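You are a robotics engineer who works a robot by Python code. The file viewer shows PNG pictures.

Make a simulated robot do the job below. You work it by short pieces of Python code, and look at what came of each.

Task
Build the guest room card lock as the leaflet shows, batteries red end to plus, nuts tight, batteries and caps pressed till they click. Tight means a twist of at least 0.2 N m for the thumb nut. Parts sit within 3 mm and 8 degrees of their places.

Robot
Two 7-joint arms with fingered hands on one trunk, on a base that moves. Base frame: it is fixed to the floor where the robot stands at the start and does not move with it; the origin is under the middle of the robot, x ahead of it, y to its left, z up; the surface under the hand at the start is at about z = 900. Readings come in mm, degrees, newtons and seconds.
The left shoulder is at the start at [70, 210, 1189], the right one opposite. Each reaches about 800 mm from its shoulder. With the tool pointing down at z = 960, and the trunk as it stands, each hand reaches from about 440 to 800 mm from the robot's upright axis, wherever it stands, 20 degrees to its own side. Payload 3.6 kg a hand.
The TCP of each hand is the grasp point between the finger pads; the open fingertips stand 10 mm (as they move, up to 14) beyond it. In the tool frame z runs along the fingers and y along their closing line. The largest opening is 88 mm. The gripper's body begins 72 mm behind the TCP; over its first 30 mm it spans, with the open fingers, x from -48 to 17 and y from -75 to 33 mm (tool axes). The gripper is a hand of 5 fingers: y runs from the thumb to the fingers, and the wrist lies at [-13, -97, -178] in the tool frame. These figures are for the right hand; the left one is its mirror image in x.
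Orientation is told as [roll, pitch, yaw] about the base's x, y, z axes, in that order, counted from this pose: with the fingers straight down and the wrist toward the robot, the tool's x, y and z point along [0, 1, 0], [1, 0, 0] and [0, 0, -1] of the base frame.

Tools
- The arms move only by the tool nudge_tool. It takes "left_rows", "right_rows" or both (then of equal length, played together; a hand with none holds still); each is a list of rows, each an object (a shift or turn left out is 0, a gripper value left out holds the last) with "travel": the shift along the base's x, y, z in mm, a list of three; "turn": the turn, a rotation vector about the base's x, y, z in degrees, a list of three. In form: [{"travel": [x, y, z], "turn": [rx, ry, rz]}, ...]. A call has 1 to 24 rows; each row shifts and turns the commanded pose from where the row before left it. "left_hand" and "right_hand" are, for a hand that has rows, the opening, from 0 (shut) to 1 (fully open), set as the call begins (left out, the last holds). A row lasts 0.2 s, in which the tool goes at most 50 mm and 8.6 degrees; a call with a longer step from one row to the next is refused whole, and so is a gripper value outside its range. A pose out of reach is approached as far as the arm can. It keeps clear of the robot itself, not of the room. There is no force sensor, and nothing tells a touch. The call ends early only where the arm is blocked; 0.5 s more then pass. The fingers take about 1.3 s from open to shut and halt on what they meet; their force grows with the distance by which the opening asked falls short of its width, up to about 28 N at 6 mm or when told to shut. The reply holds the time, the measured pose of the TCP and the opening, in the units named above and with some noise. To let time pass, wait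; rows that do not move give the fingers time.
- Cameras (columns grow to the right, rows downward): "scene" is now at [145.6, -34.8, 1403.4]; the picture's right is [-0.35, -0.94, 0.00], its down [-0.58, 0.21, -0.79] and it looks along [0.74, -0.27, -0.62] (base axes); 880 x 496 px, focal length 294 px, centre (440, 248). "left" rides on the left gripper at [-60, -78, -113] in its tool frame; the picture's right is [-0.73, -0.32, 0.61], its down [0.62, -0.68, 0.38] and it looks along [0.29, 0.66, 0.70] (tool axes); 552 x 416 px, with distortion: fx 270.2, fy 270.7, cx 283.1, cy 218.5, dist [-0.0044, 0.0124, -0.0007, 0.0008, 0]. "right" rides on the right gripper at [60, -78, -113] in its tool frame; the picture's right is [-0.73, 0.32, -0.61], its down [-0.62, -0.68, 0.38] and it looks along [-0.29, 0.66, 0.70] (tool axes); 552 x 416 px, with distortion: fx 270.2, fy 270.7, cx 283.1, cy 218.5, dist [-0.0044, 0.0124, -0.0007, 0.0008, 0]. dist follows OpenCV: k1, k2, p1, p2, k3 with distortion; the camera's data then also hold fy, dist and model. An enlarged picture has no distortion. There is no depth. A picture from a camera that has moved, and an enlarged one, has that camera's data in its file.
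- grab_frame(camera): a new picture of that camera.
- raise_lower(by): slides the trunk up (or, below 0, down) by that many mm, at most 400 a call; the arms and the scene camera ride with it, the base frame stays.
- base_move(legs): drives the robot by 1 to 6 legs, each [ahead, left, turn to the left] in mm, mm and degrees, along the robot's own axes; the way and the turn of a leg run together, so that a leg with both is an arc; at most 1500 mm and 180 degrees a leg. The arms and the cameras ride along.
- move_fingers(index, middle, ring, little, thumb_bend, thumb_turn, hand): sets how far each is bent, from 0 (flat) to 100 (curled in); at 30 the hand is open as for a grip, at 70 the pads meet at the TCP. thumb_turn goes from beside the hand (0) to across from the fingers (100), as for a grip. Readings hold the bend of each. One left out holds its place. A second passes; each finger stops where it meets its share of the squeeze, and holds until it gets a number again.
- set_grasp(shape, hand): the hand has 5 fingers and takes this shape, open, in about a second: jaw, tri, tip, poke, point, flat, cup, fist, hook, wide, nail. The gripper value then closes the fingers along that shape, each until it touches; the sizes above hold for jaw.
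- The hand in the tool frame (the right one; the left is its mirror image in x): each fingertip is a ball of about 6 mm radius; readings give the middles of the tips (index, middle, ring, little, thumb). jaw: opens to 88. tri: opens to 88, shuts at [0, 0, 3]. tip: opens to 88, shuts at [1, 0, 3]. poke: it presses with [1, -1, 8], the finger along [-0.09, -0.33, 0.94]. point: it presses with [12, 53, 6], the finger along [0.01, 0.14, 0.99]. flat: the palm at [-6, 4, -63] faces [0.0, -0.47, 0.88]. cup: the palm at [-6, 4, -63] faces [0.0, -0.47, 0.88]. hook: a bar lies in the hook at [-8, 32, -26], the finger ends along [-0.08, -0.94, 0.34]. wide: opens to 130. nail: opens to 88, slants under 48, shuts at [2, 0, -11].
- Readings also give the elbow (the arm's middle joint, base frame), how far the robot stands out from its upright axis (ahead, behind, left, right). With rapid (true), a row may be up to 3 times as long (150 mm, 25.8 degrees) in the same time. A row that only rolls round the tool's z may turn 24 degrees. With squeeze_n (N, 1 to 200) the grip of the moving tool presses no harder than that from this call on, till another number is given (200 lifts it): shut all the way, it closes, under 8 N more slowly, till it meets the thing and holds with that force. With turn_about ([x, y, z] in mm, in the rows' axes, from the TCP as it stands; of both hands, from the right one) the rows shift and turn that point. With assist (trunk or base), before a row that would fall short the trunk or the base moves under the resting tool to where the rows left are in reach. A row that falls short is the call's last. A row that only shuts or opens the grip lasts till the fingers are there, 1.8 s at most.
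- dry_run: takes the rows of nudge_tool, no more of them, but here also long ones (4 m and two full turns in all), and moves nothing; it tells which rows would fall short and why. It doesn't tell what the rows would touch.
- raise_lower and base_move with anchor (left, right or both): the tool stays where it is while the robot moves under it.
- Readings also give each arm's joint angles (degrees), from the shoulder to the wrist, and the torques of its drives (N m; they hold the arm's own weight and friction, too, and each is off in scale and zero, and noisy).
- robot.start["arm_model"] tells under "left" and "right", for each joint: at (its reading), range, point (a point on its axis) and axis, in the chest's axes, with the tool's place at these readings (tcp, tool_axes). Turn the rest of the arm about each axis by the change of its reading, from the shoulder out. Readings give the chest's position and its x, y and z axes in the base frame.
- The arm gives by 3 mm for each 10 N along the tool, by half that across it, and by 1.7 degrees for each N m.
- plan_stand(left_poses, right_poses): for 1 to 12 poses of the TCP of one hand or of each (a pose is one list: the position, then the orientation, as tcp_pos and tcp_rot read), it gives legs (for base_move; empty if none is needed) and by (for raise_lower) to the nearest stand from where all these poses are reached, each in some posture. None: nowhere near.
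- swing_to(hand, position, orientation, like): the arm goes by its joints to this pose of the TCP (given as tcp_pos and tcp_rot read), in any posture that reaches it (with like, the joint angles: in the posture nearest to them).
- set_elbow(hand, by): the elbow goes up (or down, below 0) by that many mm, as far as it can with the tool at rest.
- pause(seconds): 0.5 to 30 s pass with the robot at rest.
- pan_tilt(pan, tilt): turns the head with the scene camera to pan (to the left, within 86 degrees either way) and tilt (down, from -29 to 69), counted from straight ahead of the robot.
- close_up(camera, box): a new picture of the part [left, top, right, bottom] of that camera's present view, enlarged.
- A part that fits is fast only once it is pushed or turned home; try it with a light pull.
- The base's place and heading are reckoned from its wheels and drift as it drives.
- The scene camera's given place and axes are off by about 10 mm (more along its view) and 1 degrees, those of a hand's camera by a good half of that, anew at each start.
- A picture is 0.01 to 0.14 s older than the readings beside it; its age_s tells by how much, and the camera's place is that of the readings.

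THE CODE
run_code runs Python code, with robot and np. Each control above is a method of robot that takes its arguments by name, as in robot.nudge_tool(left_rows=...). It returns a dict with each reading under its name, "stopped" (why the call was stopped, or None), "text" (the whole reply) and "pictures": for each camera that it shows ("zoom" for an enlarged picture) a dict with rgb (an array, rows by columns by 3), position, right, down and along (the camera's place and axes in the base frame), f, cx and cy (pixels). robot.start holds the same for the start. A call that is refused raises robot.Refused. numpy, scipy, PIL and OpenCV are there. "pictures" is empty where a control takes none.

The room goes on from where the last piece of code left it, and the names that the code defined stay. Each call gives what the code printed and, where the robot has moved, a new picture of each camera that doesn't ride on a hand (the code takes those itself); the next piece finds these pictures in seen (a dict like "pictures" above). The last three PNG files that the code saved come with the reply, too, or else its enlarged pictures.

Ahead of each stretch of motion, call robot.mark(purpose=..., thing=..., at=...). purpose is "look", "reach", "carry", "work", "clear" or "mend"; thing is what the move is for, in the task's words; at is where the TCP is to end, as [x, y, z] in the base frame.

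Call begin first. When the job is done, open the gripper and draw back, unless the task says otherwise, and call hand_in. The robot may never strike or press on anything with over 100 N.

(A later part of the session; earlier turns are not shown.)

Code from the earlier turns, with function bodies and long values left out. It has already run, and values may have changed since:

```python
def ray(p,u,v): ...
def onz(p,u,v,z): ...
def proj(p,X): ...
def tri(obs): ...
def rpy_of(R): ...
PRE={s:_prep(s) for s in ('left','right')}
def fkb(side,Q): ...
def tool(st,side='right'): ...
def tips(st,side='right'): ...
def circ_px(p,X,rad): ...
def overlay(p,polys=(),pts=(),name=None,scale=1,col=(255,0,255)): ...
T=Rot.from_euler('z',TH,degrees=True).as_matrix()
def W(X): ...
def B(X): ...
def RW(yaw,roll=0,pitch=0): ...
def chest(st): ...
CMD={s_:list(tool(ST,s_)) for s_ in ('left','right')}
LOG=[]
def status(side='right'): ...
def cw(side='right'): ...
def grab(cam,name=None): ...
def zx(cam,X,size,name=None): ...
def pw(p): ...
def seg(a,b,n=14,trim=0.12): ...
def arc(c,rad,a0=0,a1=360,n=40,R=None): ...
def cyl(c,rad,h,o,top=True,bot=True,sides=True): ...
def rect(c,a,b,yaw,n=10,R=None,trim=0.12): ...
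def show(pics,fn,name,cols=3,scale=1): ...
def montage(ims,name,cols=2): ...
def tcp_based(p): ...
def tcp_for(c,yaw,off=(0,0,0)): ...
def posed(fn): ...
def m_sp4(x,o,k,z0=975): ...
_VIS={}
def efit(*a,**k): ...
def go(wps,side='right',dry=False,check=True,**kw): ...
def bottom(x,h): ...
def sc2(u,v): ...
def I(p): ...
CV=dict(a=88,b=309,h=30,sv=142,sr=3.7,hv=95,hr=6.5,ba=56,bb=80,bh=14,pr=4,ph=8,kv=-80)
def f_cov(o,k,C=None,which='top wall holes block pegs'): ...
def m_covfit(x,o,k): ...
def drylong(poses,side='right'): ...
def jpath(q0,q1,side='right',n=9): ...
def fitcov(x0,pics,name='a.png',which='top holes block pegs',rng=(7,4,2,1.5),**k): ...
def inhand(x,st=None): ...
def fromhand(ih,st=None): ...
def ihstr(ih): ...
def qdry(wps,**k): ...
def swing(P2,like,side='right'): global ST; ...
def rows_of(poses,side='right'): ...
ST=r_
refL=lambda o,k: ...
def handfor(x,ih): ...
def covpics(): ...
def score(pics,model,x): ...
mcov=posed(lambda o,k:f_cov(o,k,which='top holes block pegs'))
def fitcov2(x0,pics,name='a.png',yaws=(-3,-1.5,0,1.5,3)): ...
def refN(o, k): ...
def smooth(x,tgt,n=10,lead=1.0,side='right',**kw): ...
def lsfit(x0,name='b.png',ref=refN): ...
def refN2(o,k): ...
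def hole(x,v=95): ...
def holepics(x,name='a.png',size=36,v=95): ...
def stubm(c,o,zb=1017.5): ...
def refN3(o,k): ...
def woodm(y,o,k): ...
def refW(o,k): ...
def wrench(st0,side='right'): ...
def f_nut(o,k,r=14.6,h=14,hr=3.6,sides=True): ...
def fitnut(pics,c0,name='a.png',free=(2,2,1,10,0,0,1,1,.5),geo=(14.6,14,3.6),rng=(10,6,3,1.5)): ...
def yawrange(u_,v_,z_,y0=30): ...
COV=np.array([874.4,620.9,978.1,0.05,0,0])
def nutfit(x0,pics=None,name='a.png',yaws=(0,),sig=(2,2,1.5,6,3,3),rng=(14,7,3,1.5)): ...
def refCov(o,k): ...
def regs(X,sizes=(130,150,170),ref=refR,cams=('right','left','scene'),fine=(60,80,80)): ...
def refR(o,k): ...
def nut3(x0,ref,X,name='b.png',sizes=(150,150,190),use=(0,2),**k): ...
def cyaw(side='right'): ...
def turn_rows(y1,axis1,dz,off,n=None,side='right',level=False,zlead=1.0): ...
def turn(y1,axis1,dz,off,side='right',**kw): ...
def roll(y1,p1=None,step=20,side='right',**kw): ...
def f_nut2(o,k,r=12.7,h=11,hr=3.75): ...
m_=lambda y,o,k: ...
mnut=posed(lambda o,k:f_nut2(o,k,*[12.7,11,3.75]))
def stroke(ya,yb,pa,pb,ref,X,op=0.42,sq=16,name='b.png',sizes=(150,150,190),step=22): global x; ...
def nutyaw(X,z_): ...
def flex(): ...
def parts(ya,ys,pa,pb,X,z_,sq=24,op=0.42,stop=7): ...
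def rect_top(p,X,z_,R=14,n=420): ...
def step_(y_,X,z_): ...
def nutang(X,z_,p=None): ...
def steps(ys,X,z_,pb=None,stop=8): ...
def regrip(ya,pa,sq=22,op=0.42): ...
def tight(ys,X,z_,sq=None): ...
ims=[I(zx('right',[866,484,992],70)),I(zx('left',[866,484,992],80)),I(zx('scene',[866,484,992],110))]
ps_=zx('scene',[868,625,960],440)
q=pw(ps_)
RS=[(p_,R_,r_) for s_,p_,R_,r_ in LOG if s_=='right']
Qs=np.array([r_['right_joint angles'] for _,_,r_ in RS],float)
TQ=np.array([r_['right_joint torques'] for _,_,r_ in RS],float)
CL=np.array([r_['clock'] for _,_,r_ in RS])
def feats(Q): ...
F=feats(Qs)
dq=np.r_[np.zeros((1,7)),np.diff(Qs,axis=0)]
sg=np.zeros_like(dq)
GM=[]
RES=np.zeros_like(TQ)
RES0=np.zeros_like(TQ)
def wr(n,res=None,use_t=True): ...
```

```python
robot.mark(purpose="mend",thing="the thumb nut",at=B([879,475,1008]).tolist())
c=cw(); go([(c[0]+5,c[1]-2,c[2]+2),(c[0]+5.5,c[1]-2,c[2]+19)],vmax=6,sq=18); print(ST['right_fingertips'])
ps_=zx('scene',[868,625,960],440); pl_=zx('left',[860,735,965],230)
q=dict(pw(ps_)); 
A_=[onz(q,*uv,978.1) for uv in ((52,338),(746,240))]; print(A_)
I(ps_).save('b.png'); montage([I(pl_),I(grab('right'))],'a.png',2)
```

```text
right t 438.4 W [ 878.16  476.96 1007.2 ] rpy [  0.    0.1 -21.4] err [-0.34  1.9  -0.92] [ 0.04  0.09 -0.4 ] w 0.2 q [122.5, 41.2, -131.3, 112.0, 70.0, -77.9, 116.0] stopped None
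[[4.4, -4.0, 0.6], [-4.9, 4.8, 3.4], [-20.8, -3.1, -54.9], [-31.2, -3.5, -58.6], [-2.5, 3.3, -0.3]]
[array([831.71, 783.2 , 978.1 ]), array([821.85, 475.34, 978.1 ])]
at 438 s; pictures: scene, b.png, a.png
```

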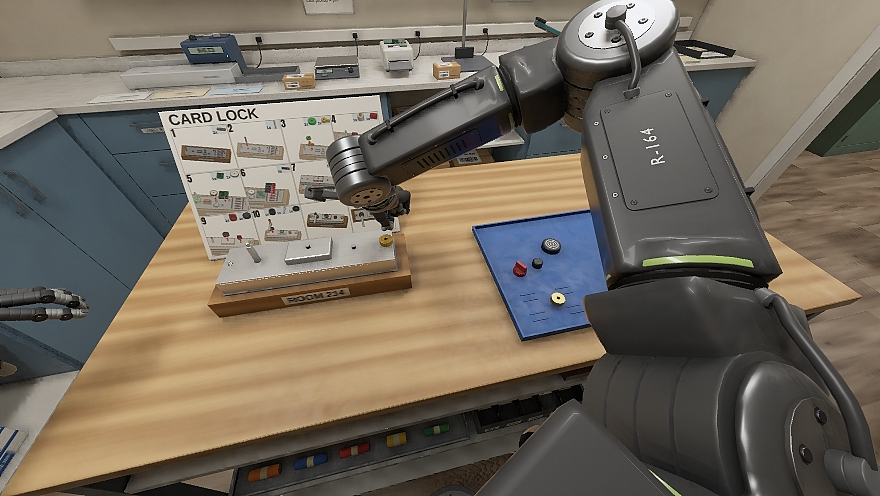

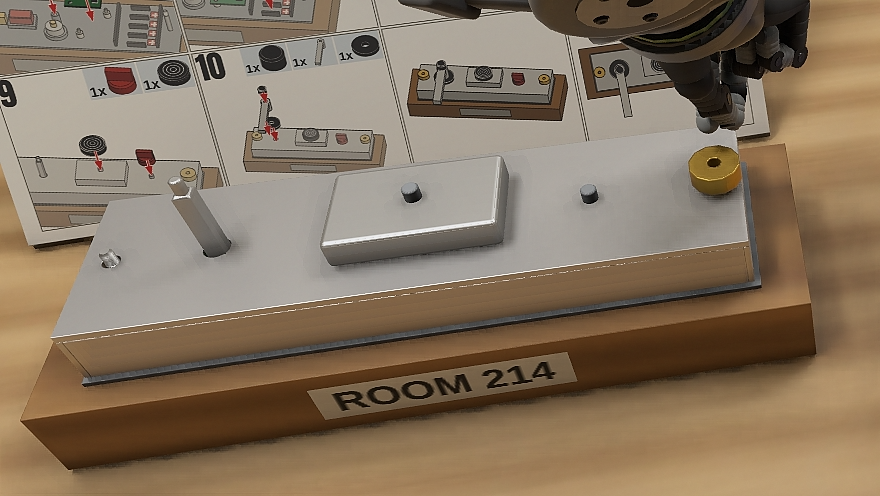

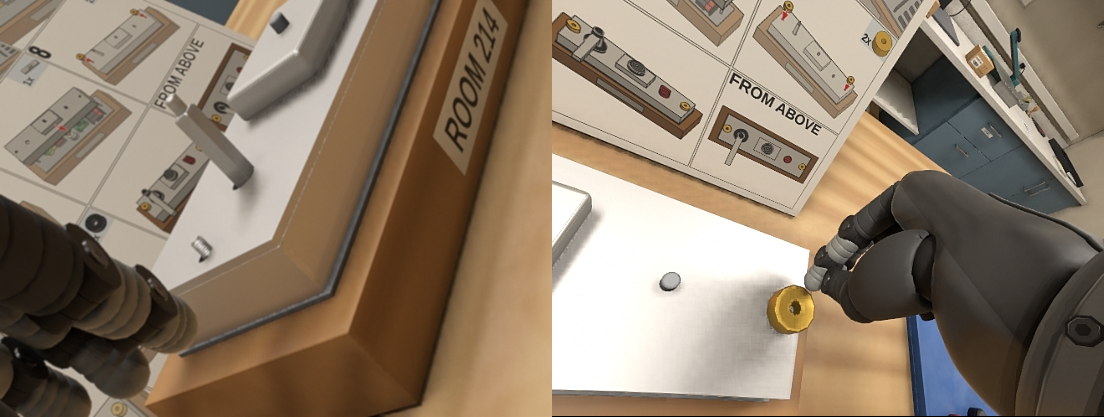

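```python
q=dict(pw(ps_)); q['position']=q['position']+[0.7,-1.0,-1.0]
mc=posed(lambda o,k:f_cov(o,k,which='top holes block pegs'))
xc=efit([q],mc,[870.5,627,978.1,-1.85,0,0],[3,3,0,1,0,0],rng=(8,4,2,1.5),name='a.png')
pr=[tcp_based(zx('right',[866,520,980],170))]
xr=efit(pr,mc,xc,[3,3,2,1,0,0],rng=(12,6,3,1.5),name='b.png')
print(hole(xc,-142),hole(xr,-142))
xn=nutfit(list(hole(xr,-142)+[-.8,-.9,14.5])+[15,0,0],sig=(2,2,0,6,0,0),name='c.png'); print(nutang(xn[:2],xn[2])[:2])
```

```text
fit [870.17 626.46 978.1   -2.1    0.     0.  ] sd [0.07 0.05 0.   0.05 0.   0.  ] res 0.27 n 379 
fit [870.07 626.37 977.87  -1.85   0.     0.  ] sd [0.18 0.05 0.16 0.11 0.   0.  ] res 0.19 n 135 
[864.98 484.55 978.1 ] [865.5  484.44 977.87]
fit [864.31 483.66 992.37  11.4    0.     0.  ] sd [0.02 0.02 0.   0.89 0.   0.  ] res 0.3 n 77 
(np.float64(14.0), np.float64(0.06))
at 438 s; pictures: a.png, b.png, c.png
```

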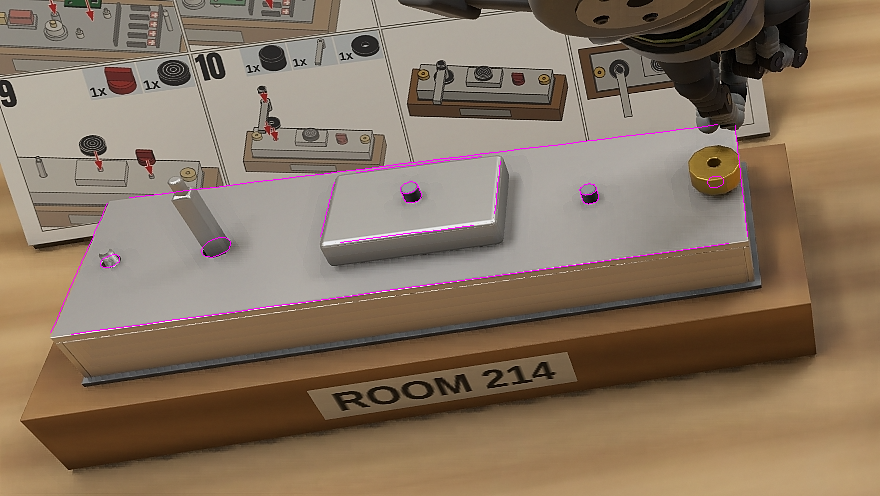

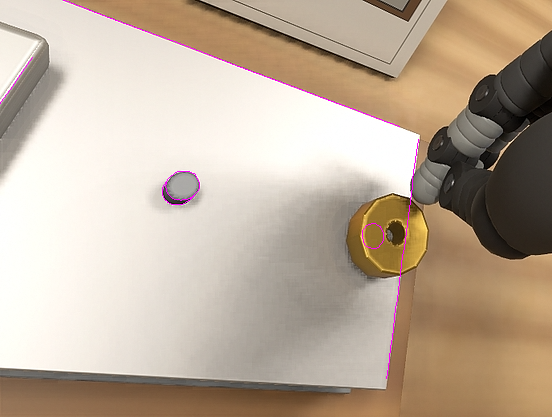

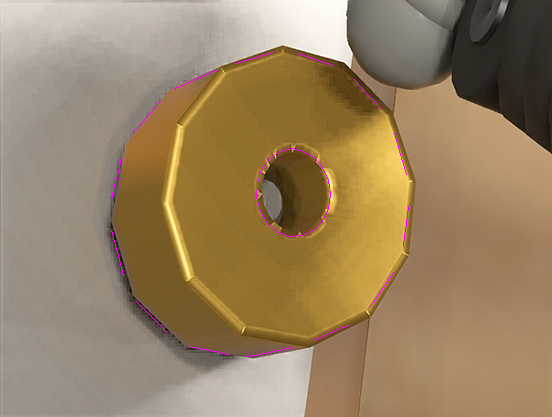

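```python
COV=np.array([870.12,626.42,978.1,-2.05,0,0])
def wnow(X=None,side='right'):
    q=np.array([ST['right_joint angles']],float); F_=feats(q); res=np.array([ST['right_joint torques'][i]-(F_[i]@GM[i][:-1])[0] for i in range(7)])
    p_,R_,A,P=fkb('right',q); cp,cR=chest(ST); Jv=W((np.cross(A[0],p_[0]-P[0])/1000)@cR.T); Jw=W(A[0]@cR.T)
    sd=np.array([.7,.7,.36,.34,.12,.1,.05]); y=-np.linalg.lstsq(np.c_[Jv,Jw[:,2]]/sd[:,None],res/sd,rcond=None)[0]
    if X is not None: d=(W(tool(ST)[0])[:2]-np.array(X[:2]))/1000; y[3]+=d[0]*y[1]-d[1]*y[0]
    return y.round(2)
NR=(864.3,483.7)
go([(863.4,482.4,1007,-1)],hand=0.43,n=5,quiet=True); print(ST['right_fingertips'],wnow())
assert ST['right_fingertips'][4][1]<-20 and ST['right_fingertips'][0][1]>20
go([(863.4,482.4,989.6)],vmax=7); print('free',wnow())
xn=nutfit(list(NR)+[992.4,14,0,0],sig=(2,2,0,3,0,0),name='a.png'); print('nut in hand',inhand(xn)[0].round(2))
```

```text
[[6.7, 25.4, 4.1], [-8.1, 25.0, 2.3], [-20.6, -5.9, -46.2], [-29.5, -7.3, -52.1], [0.5, -26.0, 1.9]] [ 0.17 -0.12 -0.78 -0.01]
right t 441.0 W [862.11 484.26 988.5 ] rpy [-0.2  0.4 -1.5] err [-1.3   1.86 -1.1 ] [-0.19  0.4  -0.5 ] w 37.3 q [121.8, 46.6, -132.9, 118.3, 61.3, -67.6, 103.5] stopped None
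free [-0.96 -0.54  0.36  0.04]
fit [863.51 484.33 992.4   13.56   0.     0.  ] sd [0.02 0.02 0.   0.6  0.   0.  ] res 0.32 n 91 
nut in hand [ 0.09  1.38 -3.91]
at 441 s; pictures: scene, a.png
```

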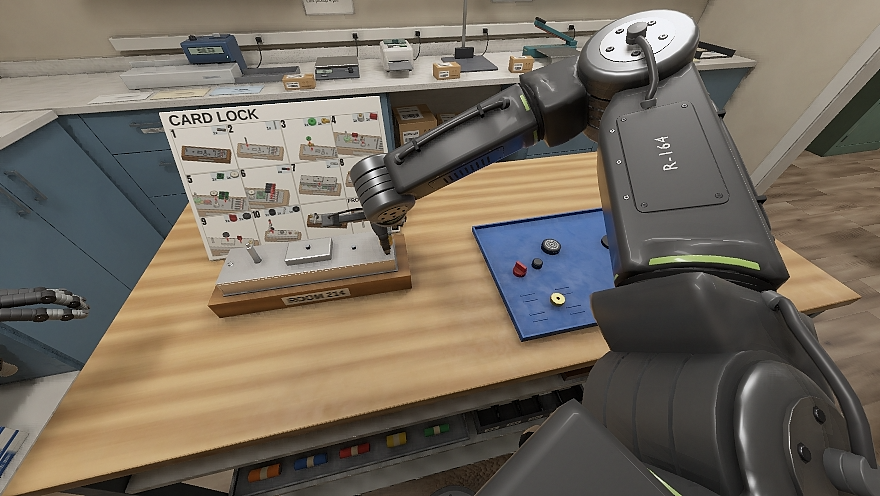

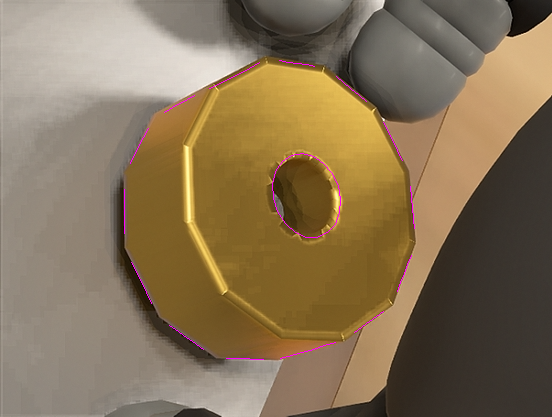

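```python
robot.mark(purpose="work",thing="the thumb nut",at=B([864.1,482.4,990]).tolist())
def snug(X,z_,step=5,n=5,goal=0.33,fmax=8):
    a0,s,p_=nutang(X,z_); ims=[rect_top(p_,X,z_)]; print('start nut',a0,s,'flex',round(flex(),1),wnow(X))
    for i in range(n):
        roll(cyaw()-step,step=8); a1,s,p_=nutang(X,z_); ims.append(rect_top(p_,X,z_)); w_=wnow(X)
        print('hand',round(cyaw(),1),'nut',a1,s,'flex',round(flex(),1),'F,T',w_,'w',ST['right_gripper_width'],[ST['right_fingertips'][i] for i in (0,1,4)])
        if w_[3]>=goal or np.hypot(*w_[:2])>fmax or s>2.5: break
    montage(ims,'a.png',4)
go([(864.1,482.4,989.6)],hand=0,sq=20,quiet=True)
snug(NR,992.4,step=6,n=3)
```

```text
start nut 13.5 0.39 flex 0.7 [ 0.36  0.6  -0.82  0.03]
hand -7.0 nut 14.0 0.27 flex 5.8 F,T [ 0.07  0.37 -2.2   0.07] w 16.4 [[8.8, 12.8, 3.7], [-7.1, 16.2, 3.3], [-1.2, -15.3, 2.9]]
hand -13.0 nut 14.0 0.59 flex 10.6 F,T [-0.82  2.34 -3.19  0.21] w 15.9 [[8.7, 12.6, 4.1], [-7.1, 16.2, 3.3], [-3.4, -15.7, 2.4]]
hand -19.0 nut 13.5 4.92 flex -26.8 F,T [13.45  2.48 -0.59  0.04] w 14.1 [[5.3, 8.4, 2.0], [-9.6, 13.4, 2.2], [10.6, 2.9, -4.8]]
at 446 s; pictures: scene, a.png
```

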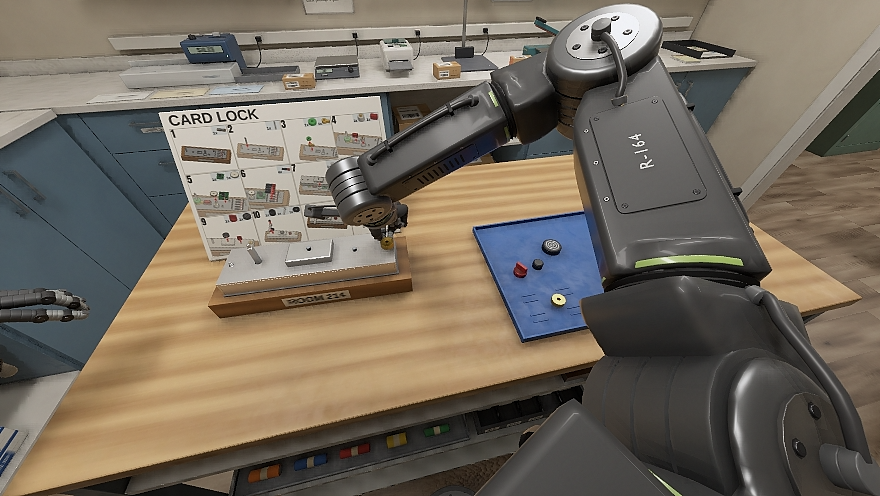

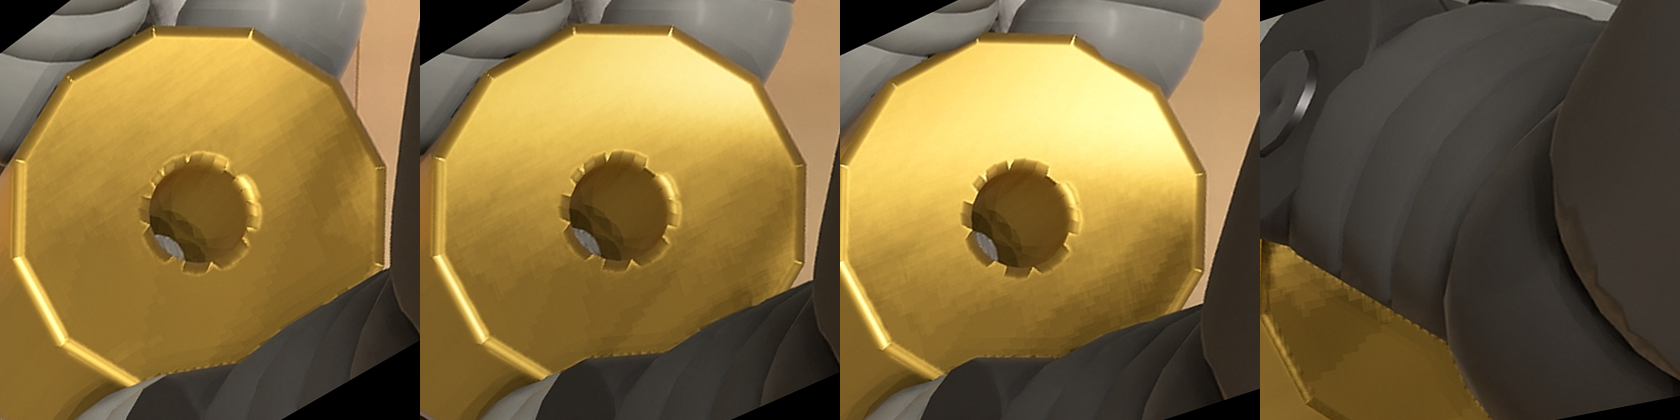

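```python
status(); print(W(tips(ST))[[0,1,4]])
ims=[I(zx('right',[864,484,992],70)),I(zx('left',[864,484,992],80)),I(zx('scene',[864,484,992],110))]
montage(ims,'a.png',3)
def locate(name='b.png',sh=(0.7,-1.0,-1.0)):
    q=dict(pw(zx('scene',[868,625,960],440))); q['position']=q['position']+sh; best=None
    for d in ((0,0,0),(-2,0,-.7),(-3,3,0),(-2,-2,-.7),(2,0,.7)):
        y=efit([q],mc,COV+[d[0],d[1],0,d[2],0,0],[3,3,0,1,0,0],rng=(8,4,2),quiet=True); s=score([q],mc,y)
        if best is None or s>best[0]: best=(s,y)
    return efit([q],mc,best[1],[3,3,0,1,0,0],rng=(3,1.5),name=name)
xc=locate(); print(hole(xc,-142))
```

```text
right t 445.7 W [867.53 487.71 988.4 ] rpy [  0.2   0.4 -19.1] err [ 3.43  5.31 -1.2 ] [ 0.32  0.31 -0.1 ] w 14.1 q [119.8, 40.7, -131.1, 114.3, 67.0, -77.1, 118.7] stopped None
[[877.19 489.98 986.36]
 [877.04 474.27 986.07]
 [873.77 496.75 993.22]]
fit [867.89 625.66 978.1   -3.08   0.     0.  ] sd [0.07 0.05 0.   0.05 0.   0.  ] res 0.28 n 374 
[860.26 483.86 978.1 ]
at 446 s; pictures: a.png, b.png
```

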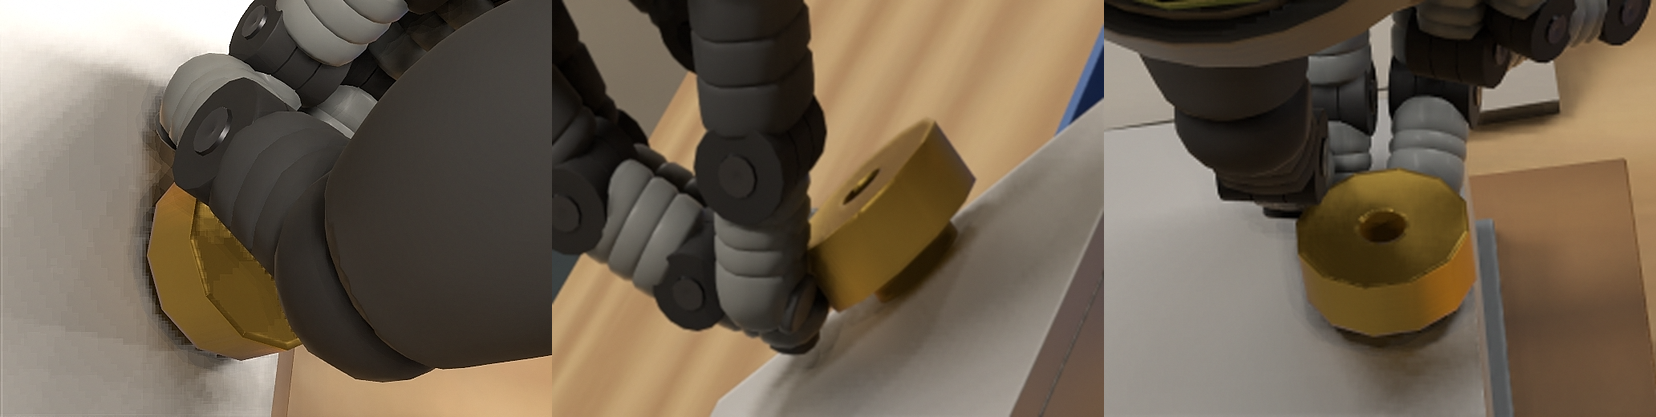

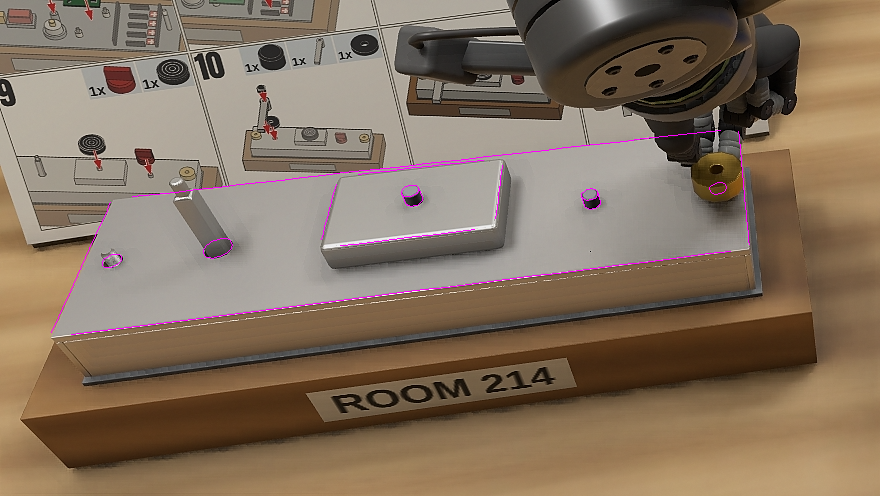

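```python
robot.mark(purpose="clear",thing="the thumb nut",at=B([870,488,1012]).tolist())
c=cw(); go([(c[0]+5.5,c[1]+5.5,c[2]+2),(c[0]+6,c[1]+6,c[2]+21)],vmax=6,sq=12); print(ST['right_fingertips'])
COV=locate(); COV[4:]=0
pr=[tcp_based(zx('right',hole(COV,-110),150))]; xr=efit(pr,mc,COV,[3,3,2,1,0,0],rng=(12,6,3,1.5),name='c.png')
xn=nutfit(list(hole(xr,-142)+[-.8,-.9,14.4])+[13,0,0],sig=(2,2,0,6,0,0),name=None); a,s,p_=nutang(xn[:2],xn[2]); print(a,s,'relative to lock',a-COV[3]); rect_top(p_,xn,xn[2]).save('a.png')
```

```text
right t 448.4 W [ 868.9   490.75 1009.7 ] rpy [  0.2   0.3 -19.3] err [-1.2   2.35 -0.9 ] [ 0.29  0.22 -0.3 ] w 0.1 q [124.7, 38.3, -133.7, 112.7, 71.9, -75.1, 116.8] stopped None
[[6.8, 2.6, 2.4], [-6.7, 0.6, 3.4], [-21.2, -5.5, -48.8], [-30.0, -7.4, -53.5], [1.2, -1.9, 2.2]]
fit [867.93 625.68 978.1   -3.11   0.     0.  ] sd [0.07 0.05 0.   0.05 0.   0.  ] res 0.26 n 379 
fit [866.68 626.5  977.38  -2.69   0.     0.  ] sd [0.17 0.05 0.16 0.11 0.   0.  ] res 0.24 n 140 
fit [858.94 483.72 991.78   9.94   0.     0.  ] sd [0.03 0.03 0.   0.74 0.   0.  ] res 0.43 n 69 
10.5 3.71 relative to lock 13.611897265286403
at 448 s; pictures: scene, b.png, c.png, a.png
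```

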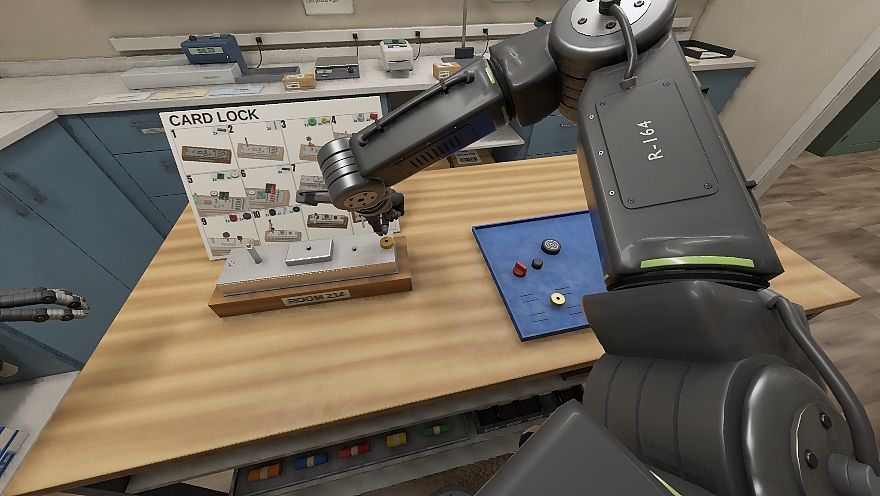

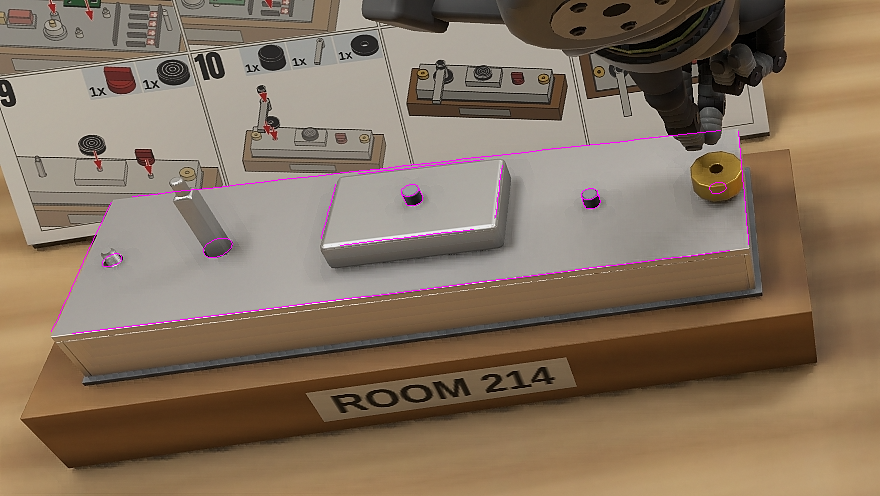

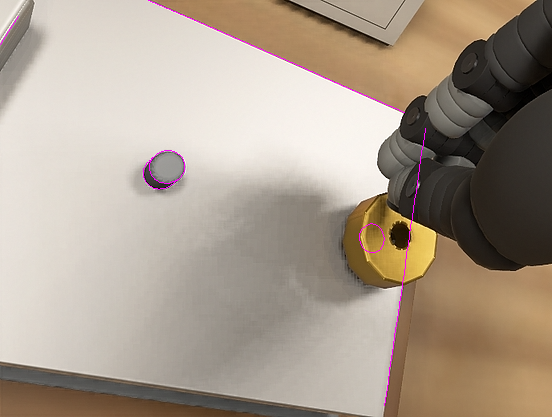

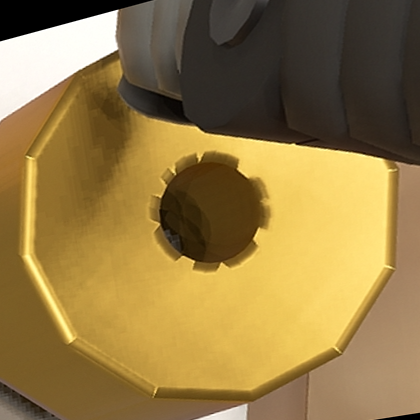

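```python
def tp(X): p_,R_=tool(ST); return W(p_)+np.array(X,float)@(T.T@R_).T
pl_=pw(zx('left',tp([-15,0,-28]),130)); ps_=pw(zx('scene',tp([-15,0,-28]),190))
pl_['position']=pl_['position']+[3,-5,-2]; ps_['position']=ps_['position']+[.7,-1,-1]
def spin_in_tool(yaw,zt=991.3):
    """the spindle as the hand would have it beside itself at the left stud"""
    Rw=T.T@RW(yaw); out=[]
    for sx,sy in ((1,1),(1,-1),(-1,-1),(-1,1)): out.append(seg(Rw.T@[-2.5+4*sx,-47+4*sy,978-zt],Rw.T@[-2.5+4*sx,-47+4*sy,1016.5-zt],2,0))
    out.append(arc([-2.5,-47,1024-zt],3)@Rw); return [tp(c) for c in out]
ims=[overlay(q,[proj(q,c) for y_ in (-33,0,45,87) for c in spin_in_tool(y_)]+[circ_px(q,X,6) for X in W(tips(ST))]) for q in (pl_,ps_)]
ims[0].resize((1104,834)).save('a.png'); ims[1].resize((1320,744)).save('b.png')
```

```text
at 448 s; pictures: a.png, b.png
```

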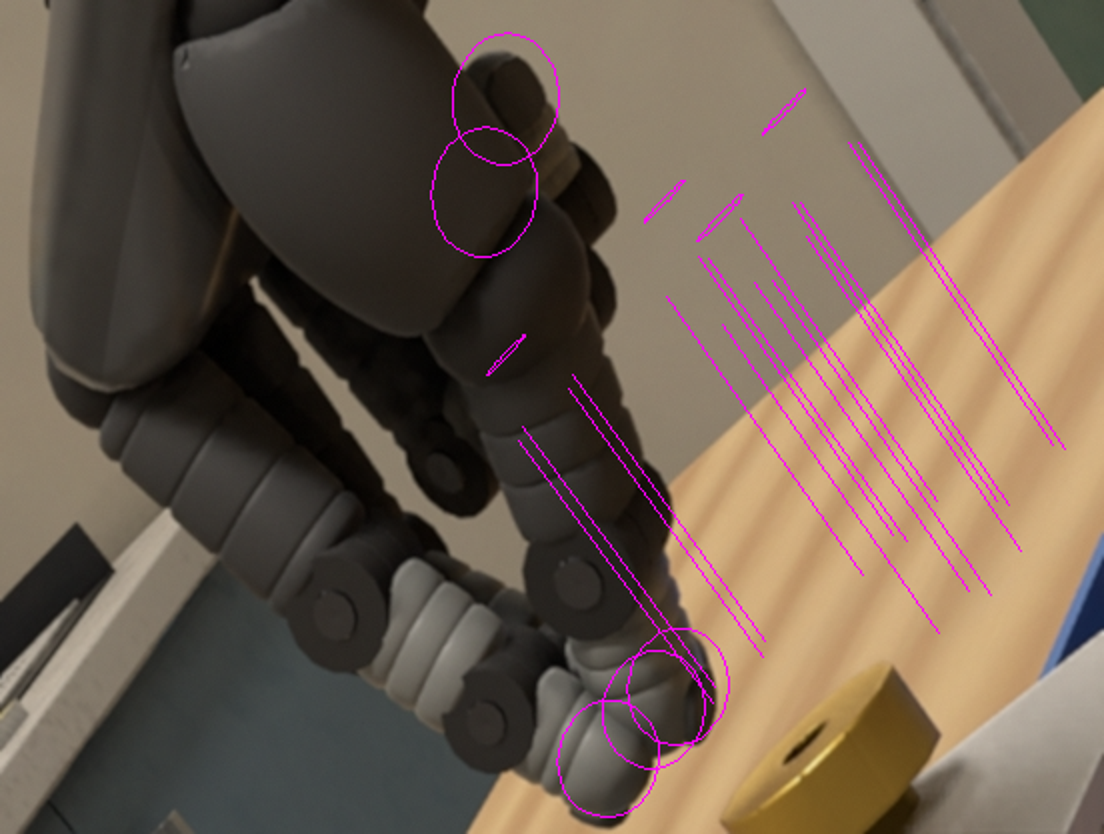

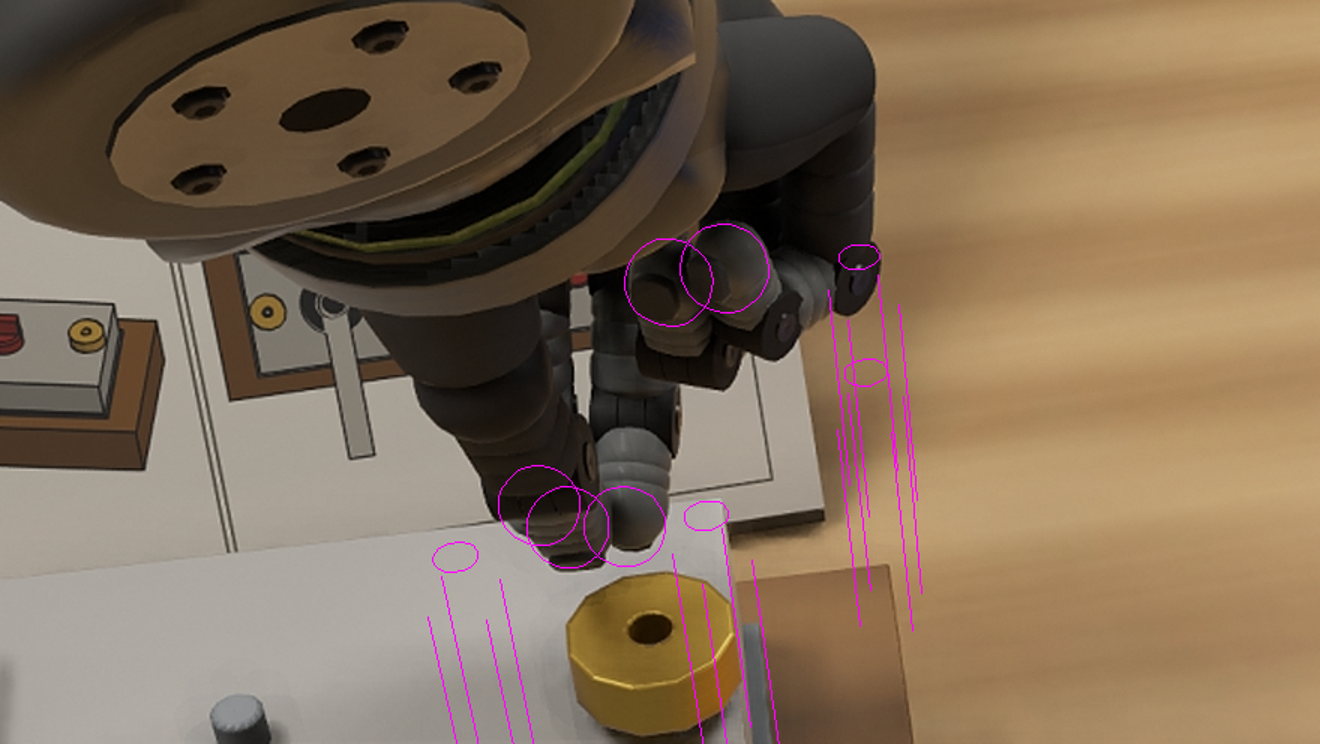

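```python
def intool(X): p_,R_=tool(ST); return (np.array(X)-W(p_))@(T.T@R_)
for nm,a,b in (('little PIP',(445,472),(850,280)),('ring DIP?',(590,290),(690,365)),('little DIP?',(580,192),(775,328))):
    X,e=tri([(pl_,a[0]/2,a[1]/2),(ps_,b[0]/1.5,b[1]/1.5)]); print(nm,intool(X).round(1),e)
# thumb knuckles on the plane x=0 of the tool
def onx(q,px,x_=0):
    o,d=ray(q,*px); o=intool(o); d=intool(W(tool(ST)[0])+d); return (o+d*(x_-o[0])/d[0]).round(1)
print('thumb outline',[onx(pl_,(a/2,b/2)) for a,b in ((668,520),(600,300),(575,215),(440,40))])
for y_ in (-33,-25,-20,-15,-10,0): print(y_,((T.T@RW(y_)).T@[-2.5,-47,1024-991.3]).round(1))
```

```text
little PIP [-35.3  33.4 -25.2] [4.08, 4.08]
ring DIP? [-23.2  -6.9 -34.3] [0.93, 0.93]
little DIP? [-35.1  -4.  -40.8] [0.03, 0.03]
thumb outline [array([  0. , -18.7, -12.9]), array([ -0. , -28.6, -34.7]), array([  0. , -32.4, -42.6]), array([  0. , -31.3, -63.8])]
-33 [-40.8  23.5 -32.7]
-25 [-43.7  17.6 -32.7]
-20 [-45.   13.7 -32.7]
-15 [-46.    9.7 -32.7]
-10 [-46.7   5.7 -32.7]
0 [-47.   -2.5 -32.7]
at 448 s; pictures: none, as the robot has not moved
```

```python
ps=[(850,460,1018,-5),(800,370,1018,35),(725,220,978,85),(705,183.3,945,94),(705,183.3,917,94),(705,183.3,960,94),(790,380,1030,90),(865,640,1062,100),(874.8,766.6,1050,108),(874.8,766.6,996,108),(874.8,766.6,992,0)]
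print(drylong(ps).split('\n')[0][:200])
robot.mark(purpose="reach",thing="the second thumb nut",at=B([705,183.8,919]).tolist())
go([(850,460,1018,-5),(800,370,1018,35),(725,220,978,85),(705,182.0,943,94)],hand=0.48,sq=14,wmax=7.5)
print(ST['right_fingertips'])
xn=nutfit([705,183.8,921,19,0,0],sig=(3,3,0,6,0,0),rng=(22,12,6,3)); print('in hand',inhand(xn)[0].round(2),nutang(xn,921)[:2])
```

```text
every row is in reach
right t 452.5 W [701.8  182.37 943.6 ] rpy [ 0.3  0.3 93.5] err [-3.2   0.36  0.6 ] [-0.32  0.28 -0.5 ] w 41.5 q [92.9, 119.5, -104.3, 115.9, 120.4, -71.6, -81.6] stopped None
[[6.3, 27.2, 2.9], [-7.0, 26.8, 3.3], [-20.8, -6.3, -46.1], [-30.2, -6.6, -52.4], [0.5, -27.8, 2.6]]
fit [704.78 182.43 921.    21.74   0.     0.  ] sd [0.03 0.02 0.   0.75 0.   0.  ] res 0.43 n 84 
in hand [-3.09 -0.   22.58] (np.float64(20.5), np.float64(0.03))
at 452 s; pictures: scene, a.png
```

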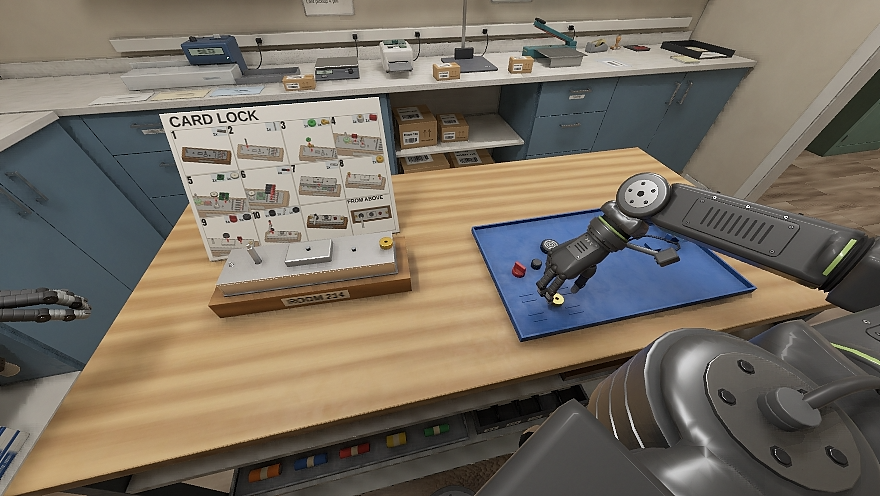

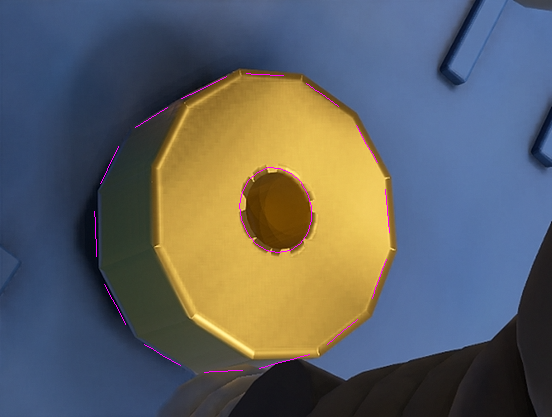

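```python
go([(705.6,181.2,932,95.5),(705.6,181.2,918.0,95.5)],vmax=9)
xn=nutfit([704.8,182.4,921,20.5,0,0],sig=(3,3,0,2,0,0),rng=(22,12,6,3)); ih=inhand(xn)[0]; print('in hand',ih.round(2))
d=(T.T@CMD['right'][1])@np.r_[ih[:2]-[0.2,0.4],0]; d=d*(np.linalg.norm(d)>0.8); c=cw()
go([(c[0]+d[0],c[1]+d[1],c[2])],hand=0,sq=14,quiet=True); print(ST['right_fingertips'],wnow())
robot.mark(purpose="carry",thing="the second thumb nut",at=B([874.8,766.6,996]).tolist())
c=cw(); go([(c[0],c[1],c[2]+9),(c[0]+6,c[1]+10,950)],vmax=12,quiet=True)
c=W(tool(ST)[0]); x=nutfit([c[0],c[1],c[2]+3.2,20.5,0,0],sig=(2,2,0.3,3,1.5,1.5)); IH=inhand(x); print(ihstr(IH))
```

```text
right t 454.6 W [705.47 183.7  918.5 ] rpy [ 0.3  0.5 95.2] err [-0.13  2.5   0.5 ] [-0.53  0.25 -0.3 ] w 41.5 q [87.6, 116.6, -105.6, 114.0, 122.1, -66.7, -86.3] stopped None
fit [705.67 182.72 921.    23.72   0.     0.  ] sd [0.03 0.03 0.   0.72 0.   0.  ] res 0.42 n 77 
in hand [-0.09 -1.02 -2.49]
[[8.0, 17.5, 2.9], [-8.4, 16.8, 3.4], [-20.8, -6.3, -46.1], [-30.2, -6.6, -52.4], [0.4, -19.1, 1.5]] [-0.03  0.56 -1.08  0.04]
fit [711.26 192.89 953.45  22.33  -0.59   0.87] sd [0.11 0.17 0.27 0.76 0.59 0.3 ] res 0.36 n 79 
(array([ 0.93,  1.08, -2.65]), array([  0.52,   0.4 , -72.87]))
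at 457 s; pictures: scene, a.png
```

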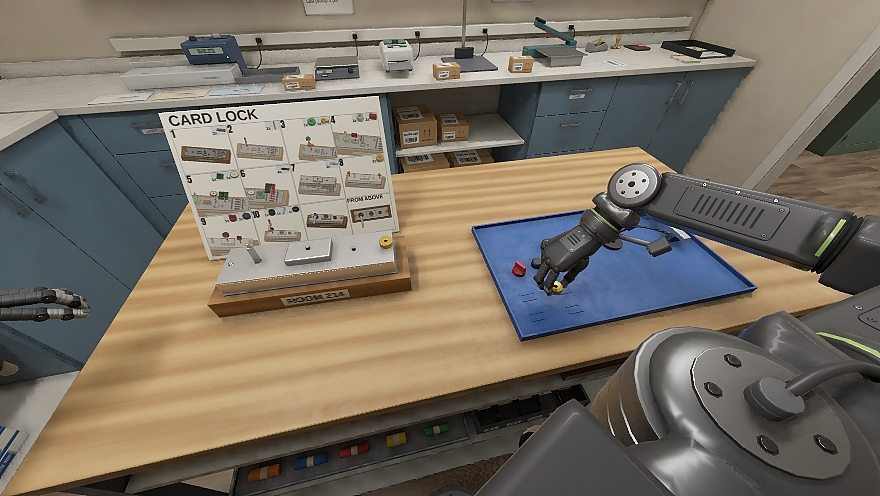

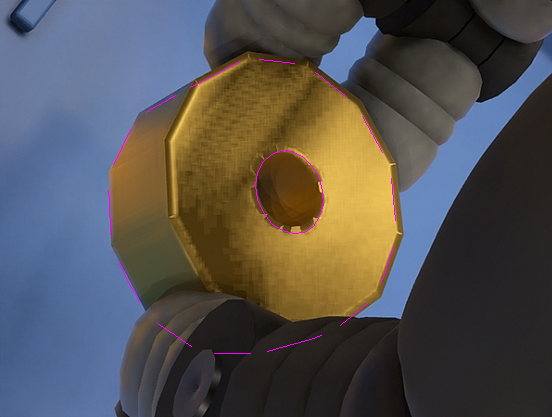

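```python
def refLft(o,k):
    _VIS.clear()
    return posed(lambda o,k:rect([0,0,0],CV['a'],CV['b'],0,n=80,trim=.01)+cyl([0,0,22.35],3.96,6.3,o)+[arc([0,95,0],6.3)]+[seg([-43.75,154.85,0],[-43.75,154.85,-29.7],12)])(COV,o,k)
PL=regs([873,745,990],sizes=(190,260),ref=refLft,cams=('left','scene'),fine=(70,90))
SL=efit(PL,lambda y,o,k:cyl([y[0],y[1],984.4],2.9,5.5,o,top=False,bot=False)+[arc([y[0],y[1],985.4],2.0)],[874.8,766.6],[1.5,1.5],rng=(8,4,2),name='a.png')
SPN=efit([p_['_wide'] for p_ in PL],lambda x,o,k:m_sp4(x,o,k,982),[872.3,720,1016.5,-2.6,0,0],[2,2,1,2,2,2],rng=(5,3,2,1.5),name='b.png'); print('hole',hole(COV,142),hole(COV,95))
tp_=tcp_for([SL[0],SL[1],1003.0],108,IH[0]); tp_=tp_-[0.2,1.2,0.8]
go([(780,360,1020,100),(848,620,1050,106),(tp_[0]-3,tp_[1]-3,1046,108),(tp_[0],tp_[1],1020,108),tuple(tp_)+(108,)],vmax=40)
def nutL(x0,name='b.png',use=(0,1,2),**k):
    P3=regs([SL[0],SL[1]-12,990],sizes=(150,170,230),ref=refLft,fine=(64,70,90))
    x=nutfit(x0,pics=[P3[i] for i in use],sig=(2,2,1.5,6,1,1),rng=(12,6,3,1.5),name=None,**k)
    _VIS.clear(); show(P3+[p_['_wide'] for p_ in P3],lambda o,k:mnut(x,o,k)+[arc(bottom(x,14.5),7)]+(refLft(o,k) if k>2 else cyl([SL[0],SL[1],984.4],2.9,5.5,o,top=False,bot=False)),name,3); return x
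x=nutL(fromhand(IH),name='c.png'); print('bottom',bottom(x,14.5),'stud',SL)
```

```text
left shift [ 1.9 -1.2 -0.4]; scene shift [ 0.5 -0.9 -0.7]; 
fit [874.64 766.53] sd [0.04 0.03] res 0.37 n 75 
fit [ 872.04  719.63 1016.93   -1.97   -0.11    0.22] sd [0.08 0.05 0.08 0.52 0.16 0.23] res 0.23 n 223 
hole [875.64 767.47 978.1 ] [873.08 720.54 978.1 ]
right t 461.3 W [875.11 769.08 999.6 ] rpy [  0.2   0.4 107.8] err [-0.54  4.49  0.05] [-0.44  0.07 -0.19] w 18.0 q [88.7, 0.4, -86.2, 28.1, 117.7, -71.1, -61.3] stopped None
right shift [ 1.8 -0.3  0.7]; left shift [ 2.5 -2.  -1.1]; scene shift [ 1.3 -0.3 -1.2]; 
fit [ 875.3   769.43 1002.67   35.58    0.03   -0.45] sd [0.03 0.03 0.03 0.57 0.21 0.22] res 0.46 n 212 
bottom [875.41 769.43 988.17] stud [874.64 766.53]
at 461 s; pictures: scene, a.png, b.png, c.png
```

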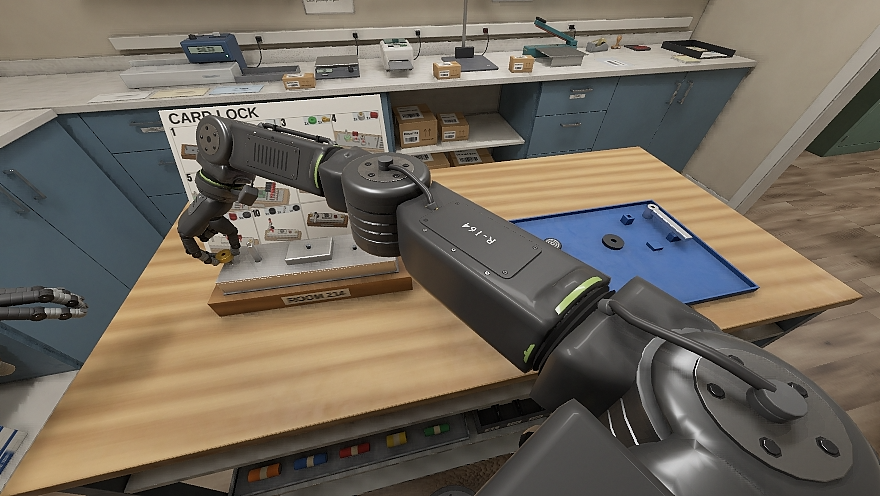

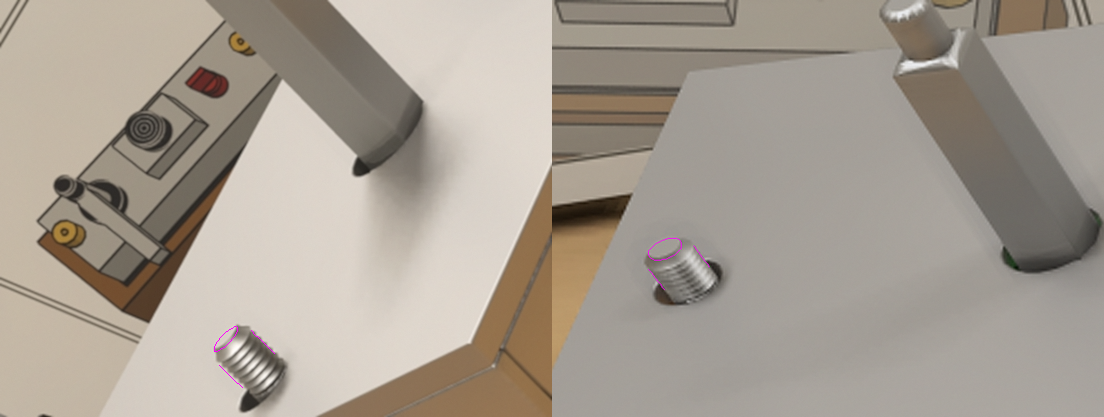

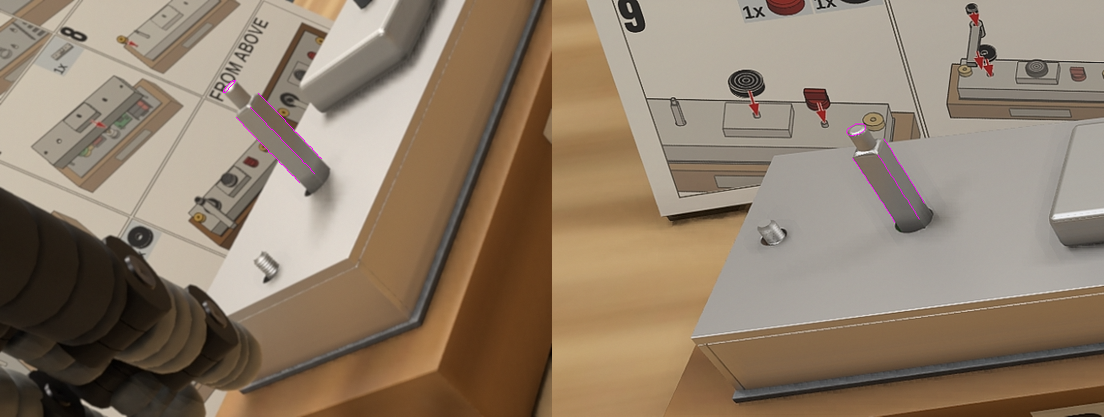

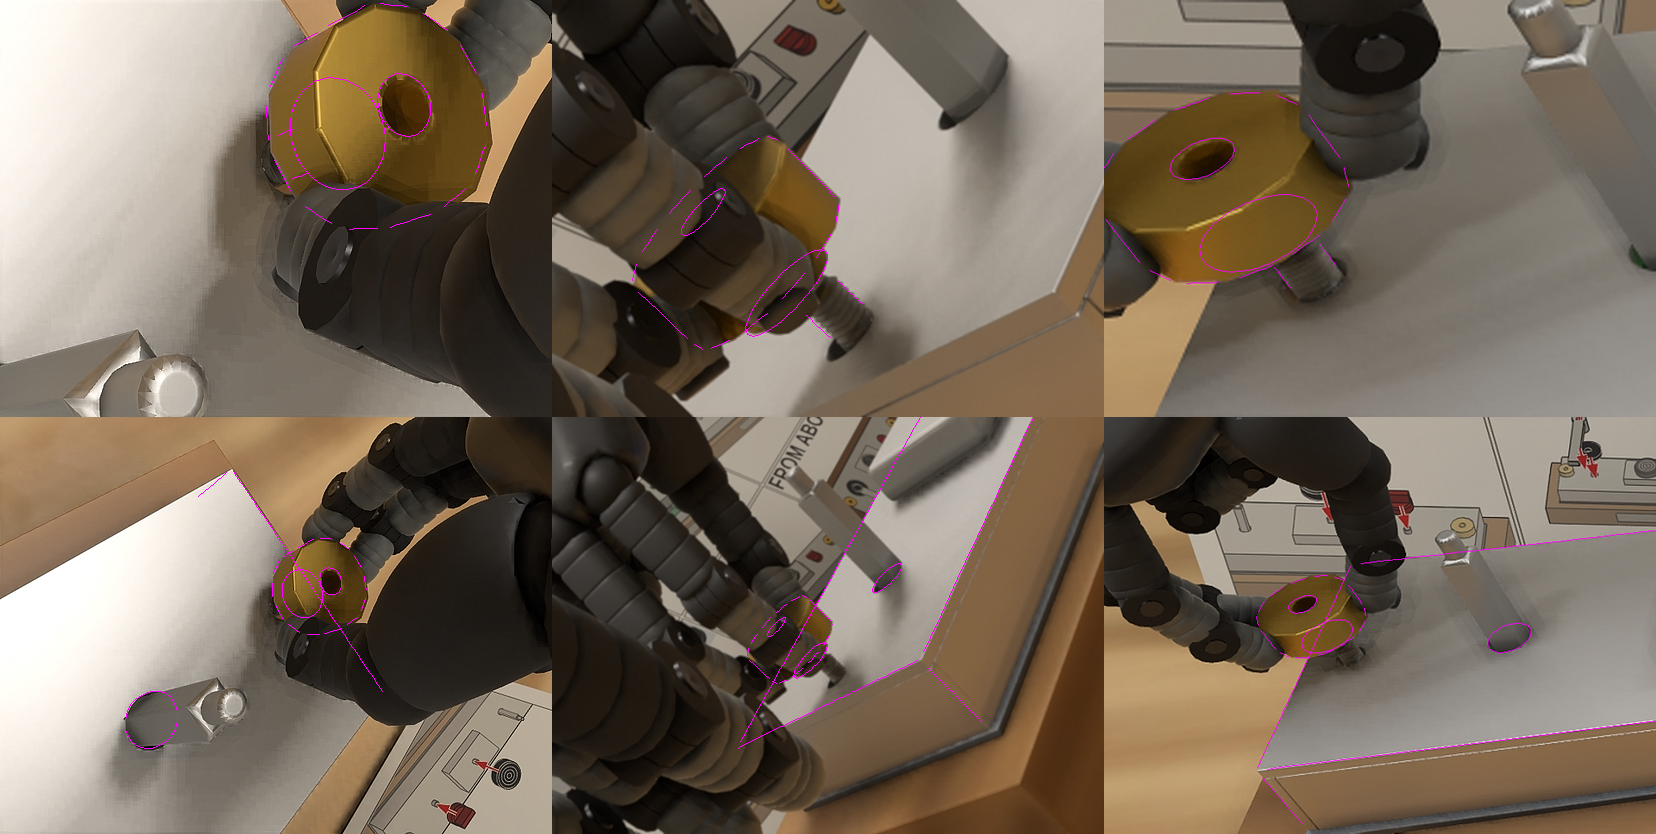

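```python
status()
c=cw(); go([(c[0]-0.6,c[1]-1.3,c[2]-1.0)],n=3)
x=nutL(x+[-0.6,-2.2,-1,0,0,0],name='c.png'); print('bottom',bottom(x,14.5),'stud',SL)
```

```text
right t 461.3 W [875.11 769.08 999.6 ] rpy [  0.2   0.4 107.8] err [-0.54  4.49  0.05] [-0.44  0.07 -0.19] w 18.0 q [88.7, 0.4, -86.2, 28.1, 117.7, -71.1, -61.3] stopped None
right t 462.3 W [875.94 767.77 997.4 ] rpy [  0.2   0.4 107.8] err [ 0.88  4.48 -1.15] [-0.44  0.07 -0.19] w 18.0 q [88.5, 0.9, -86.3, 28.9, 117.6, -70.8, -61.0] stopped None
right shift [ 0.4 -0.1  1. ]; left shift [ 2.9 -2.5 -1.4]; scene shift [ 1.3 -0.5 -1.3]; 
fit [ 875.28  767.96 1001.34   32.74   -2.38   -3.67] sd [0.03 0.03 0.03 0.65 0.22 0.22] res 0.47 n 200 
bottom [876.21 767.36 986.88] stud [874.64 766.53]
at 462 s; pictures: scene, c.png
```

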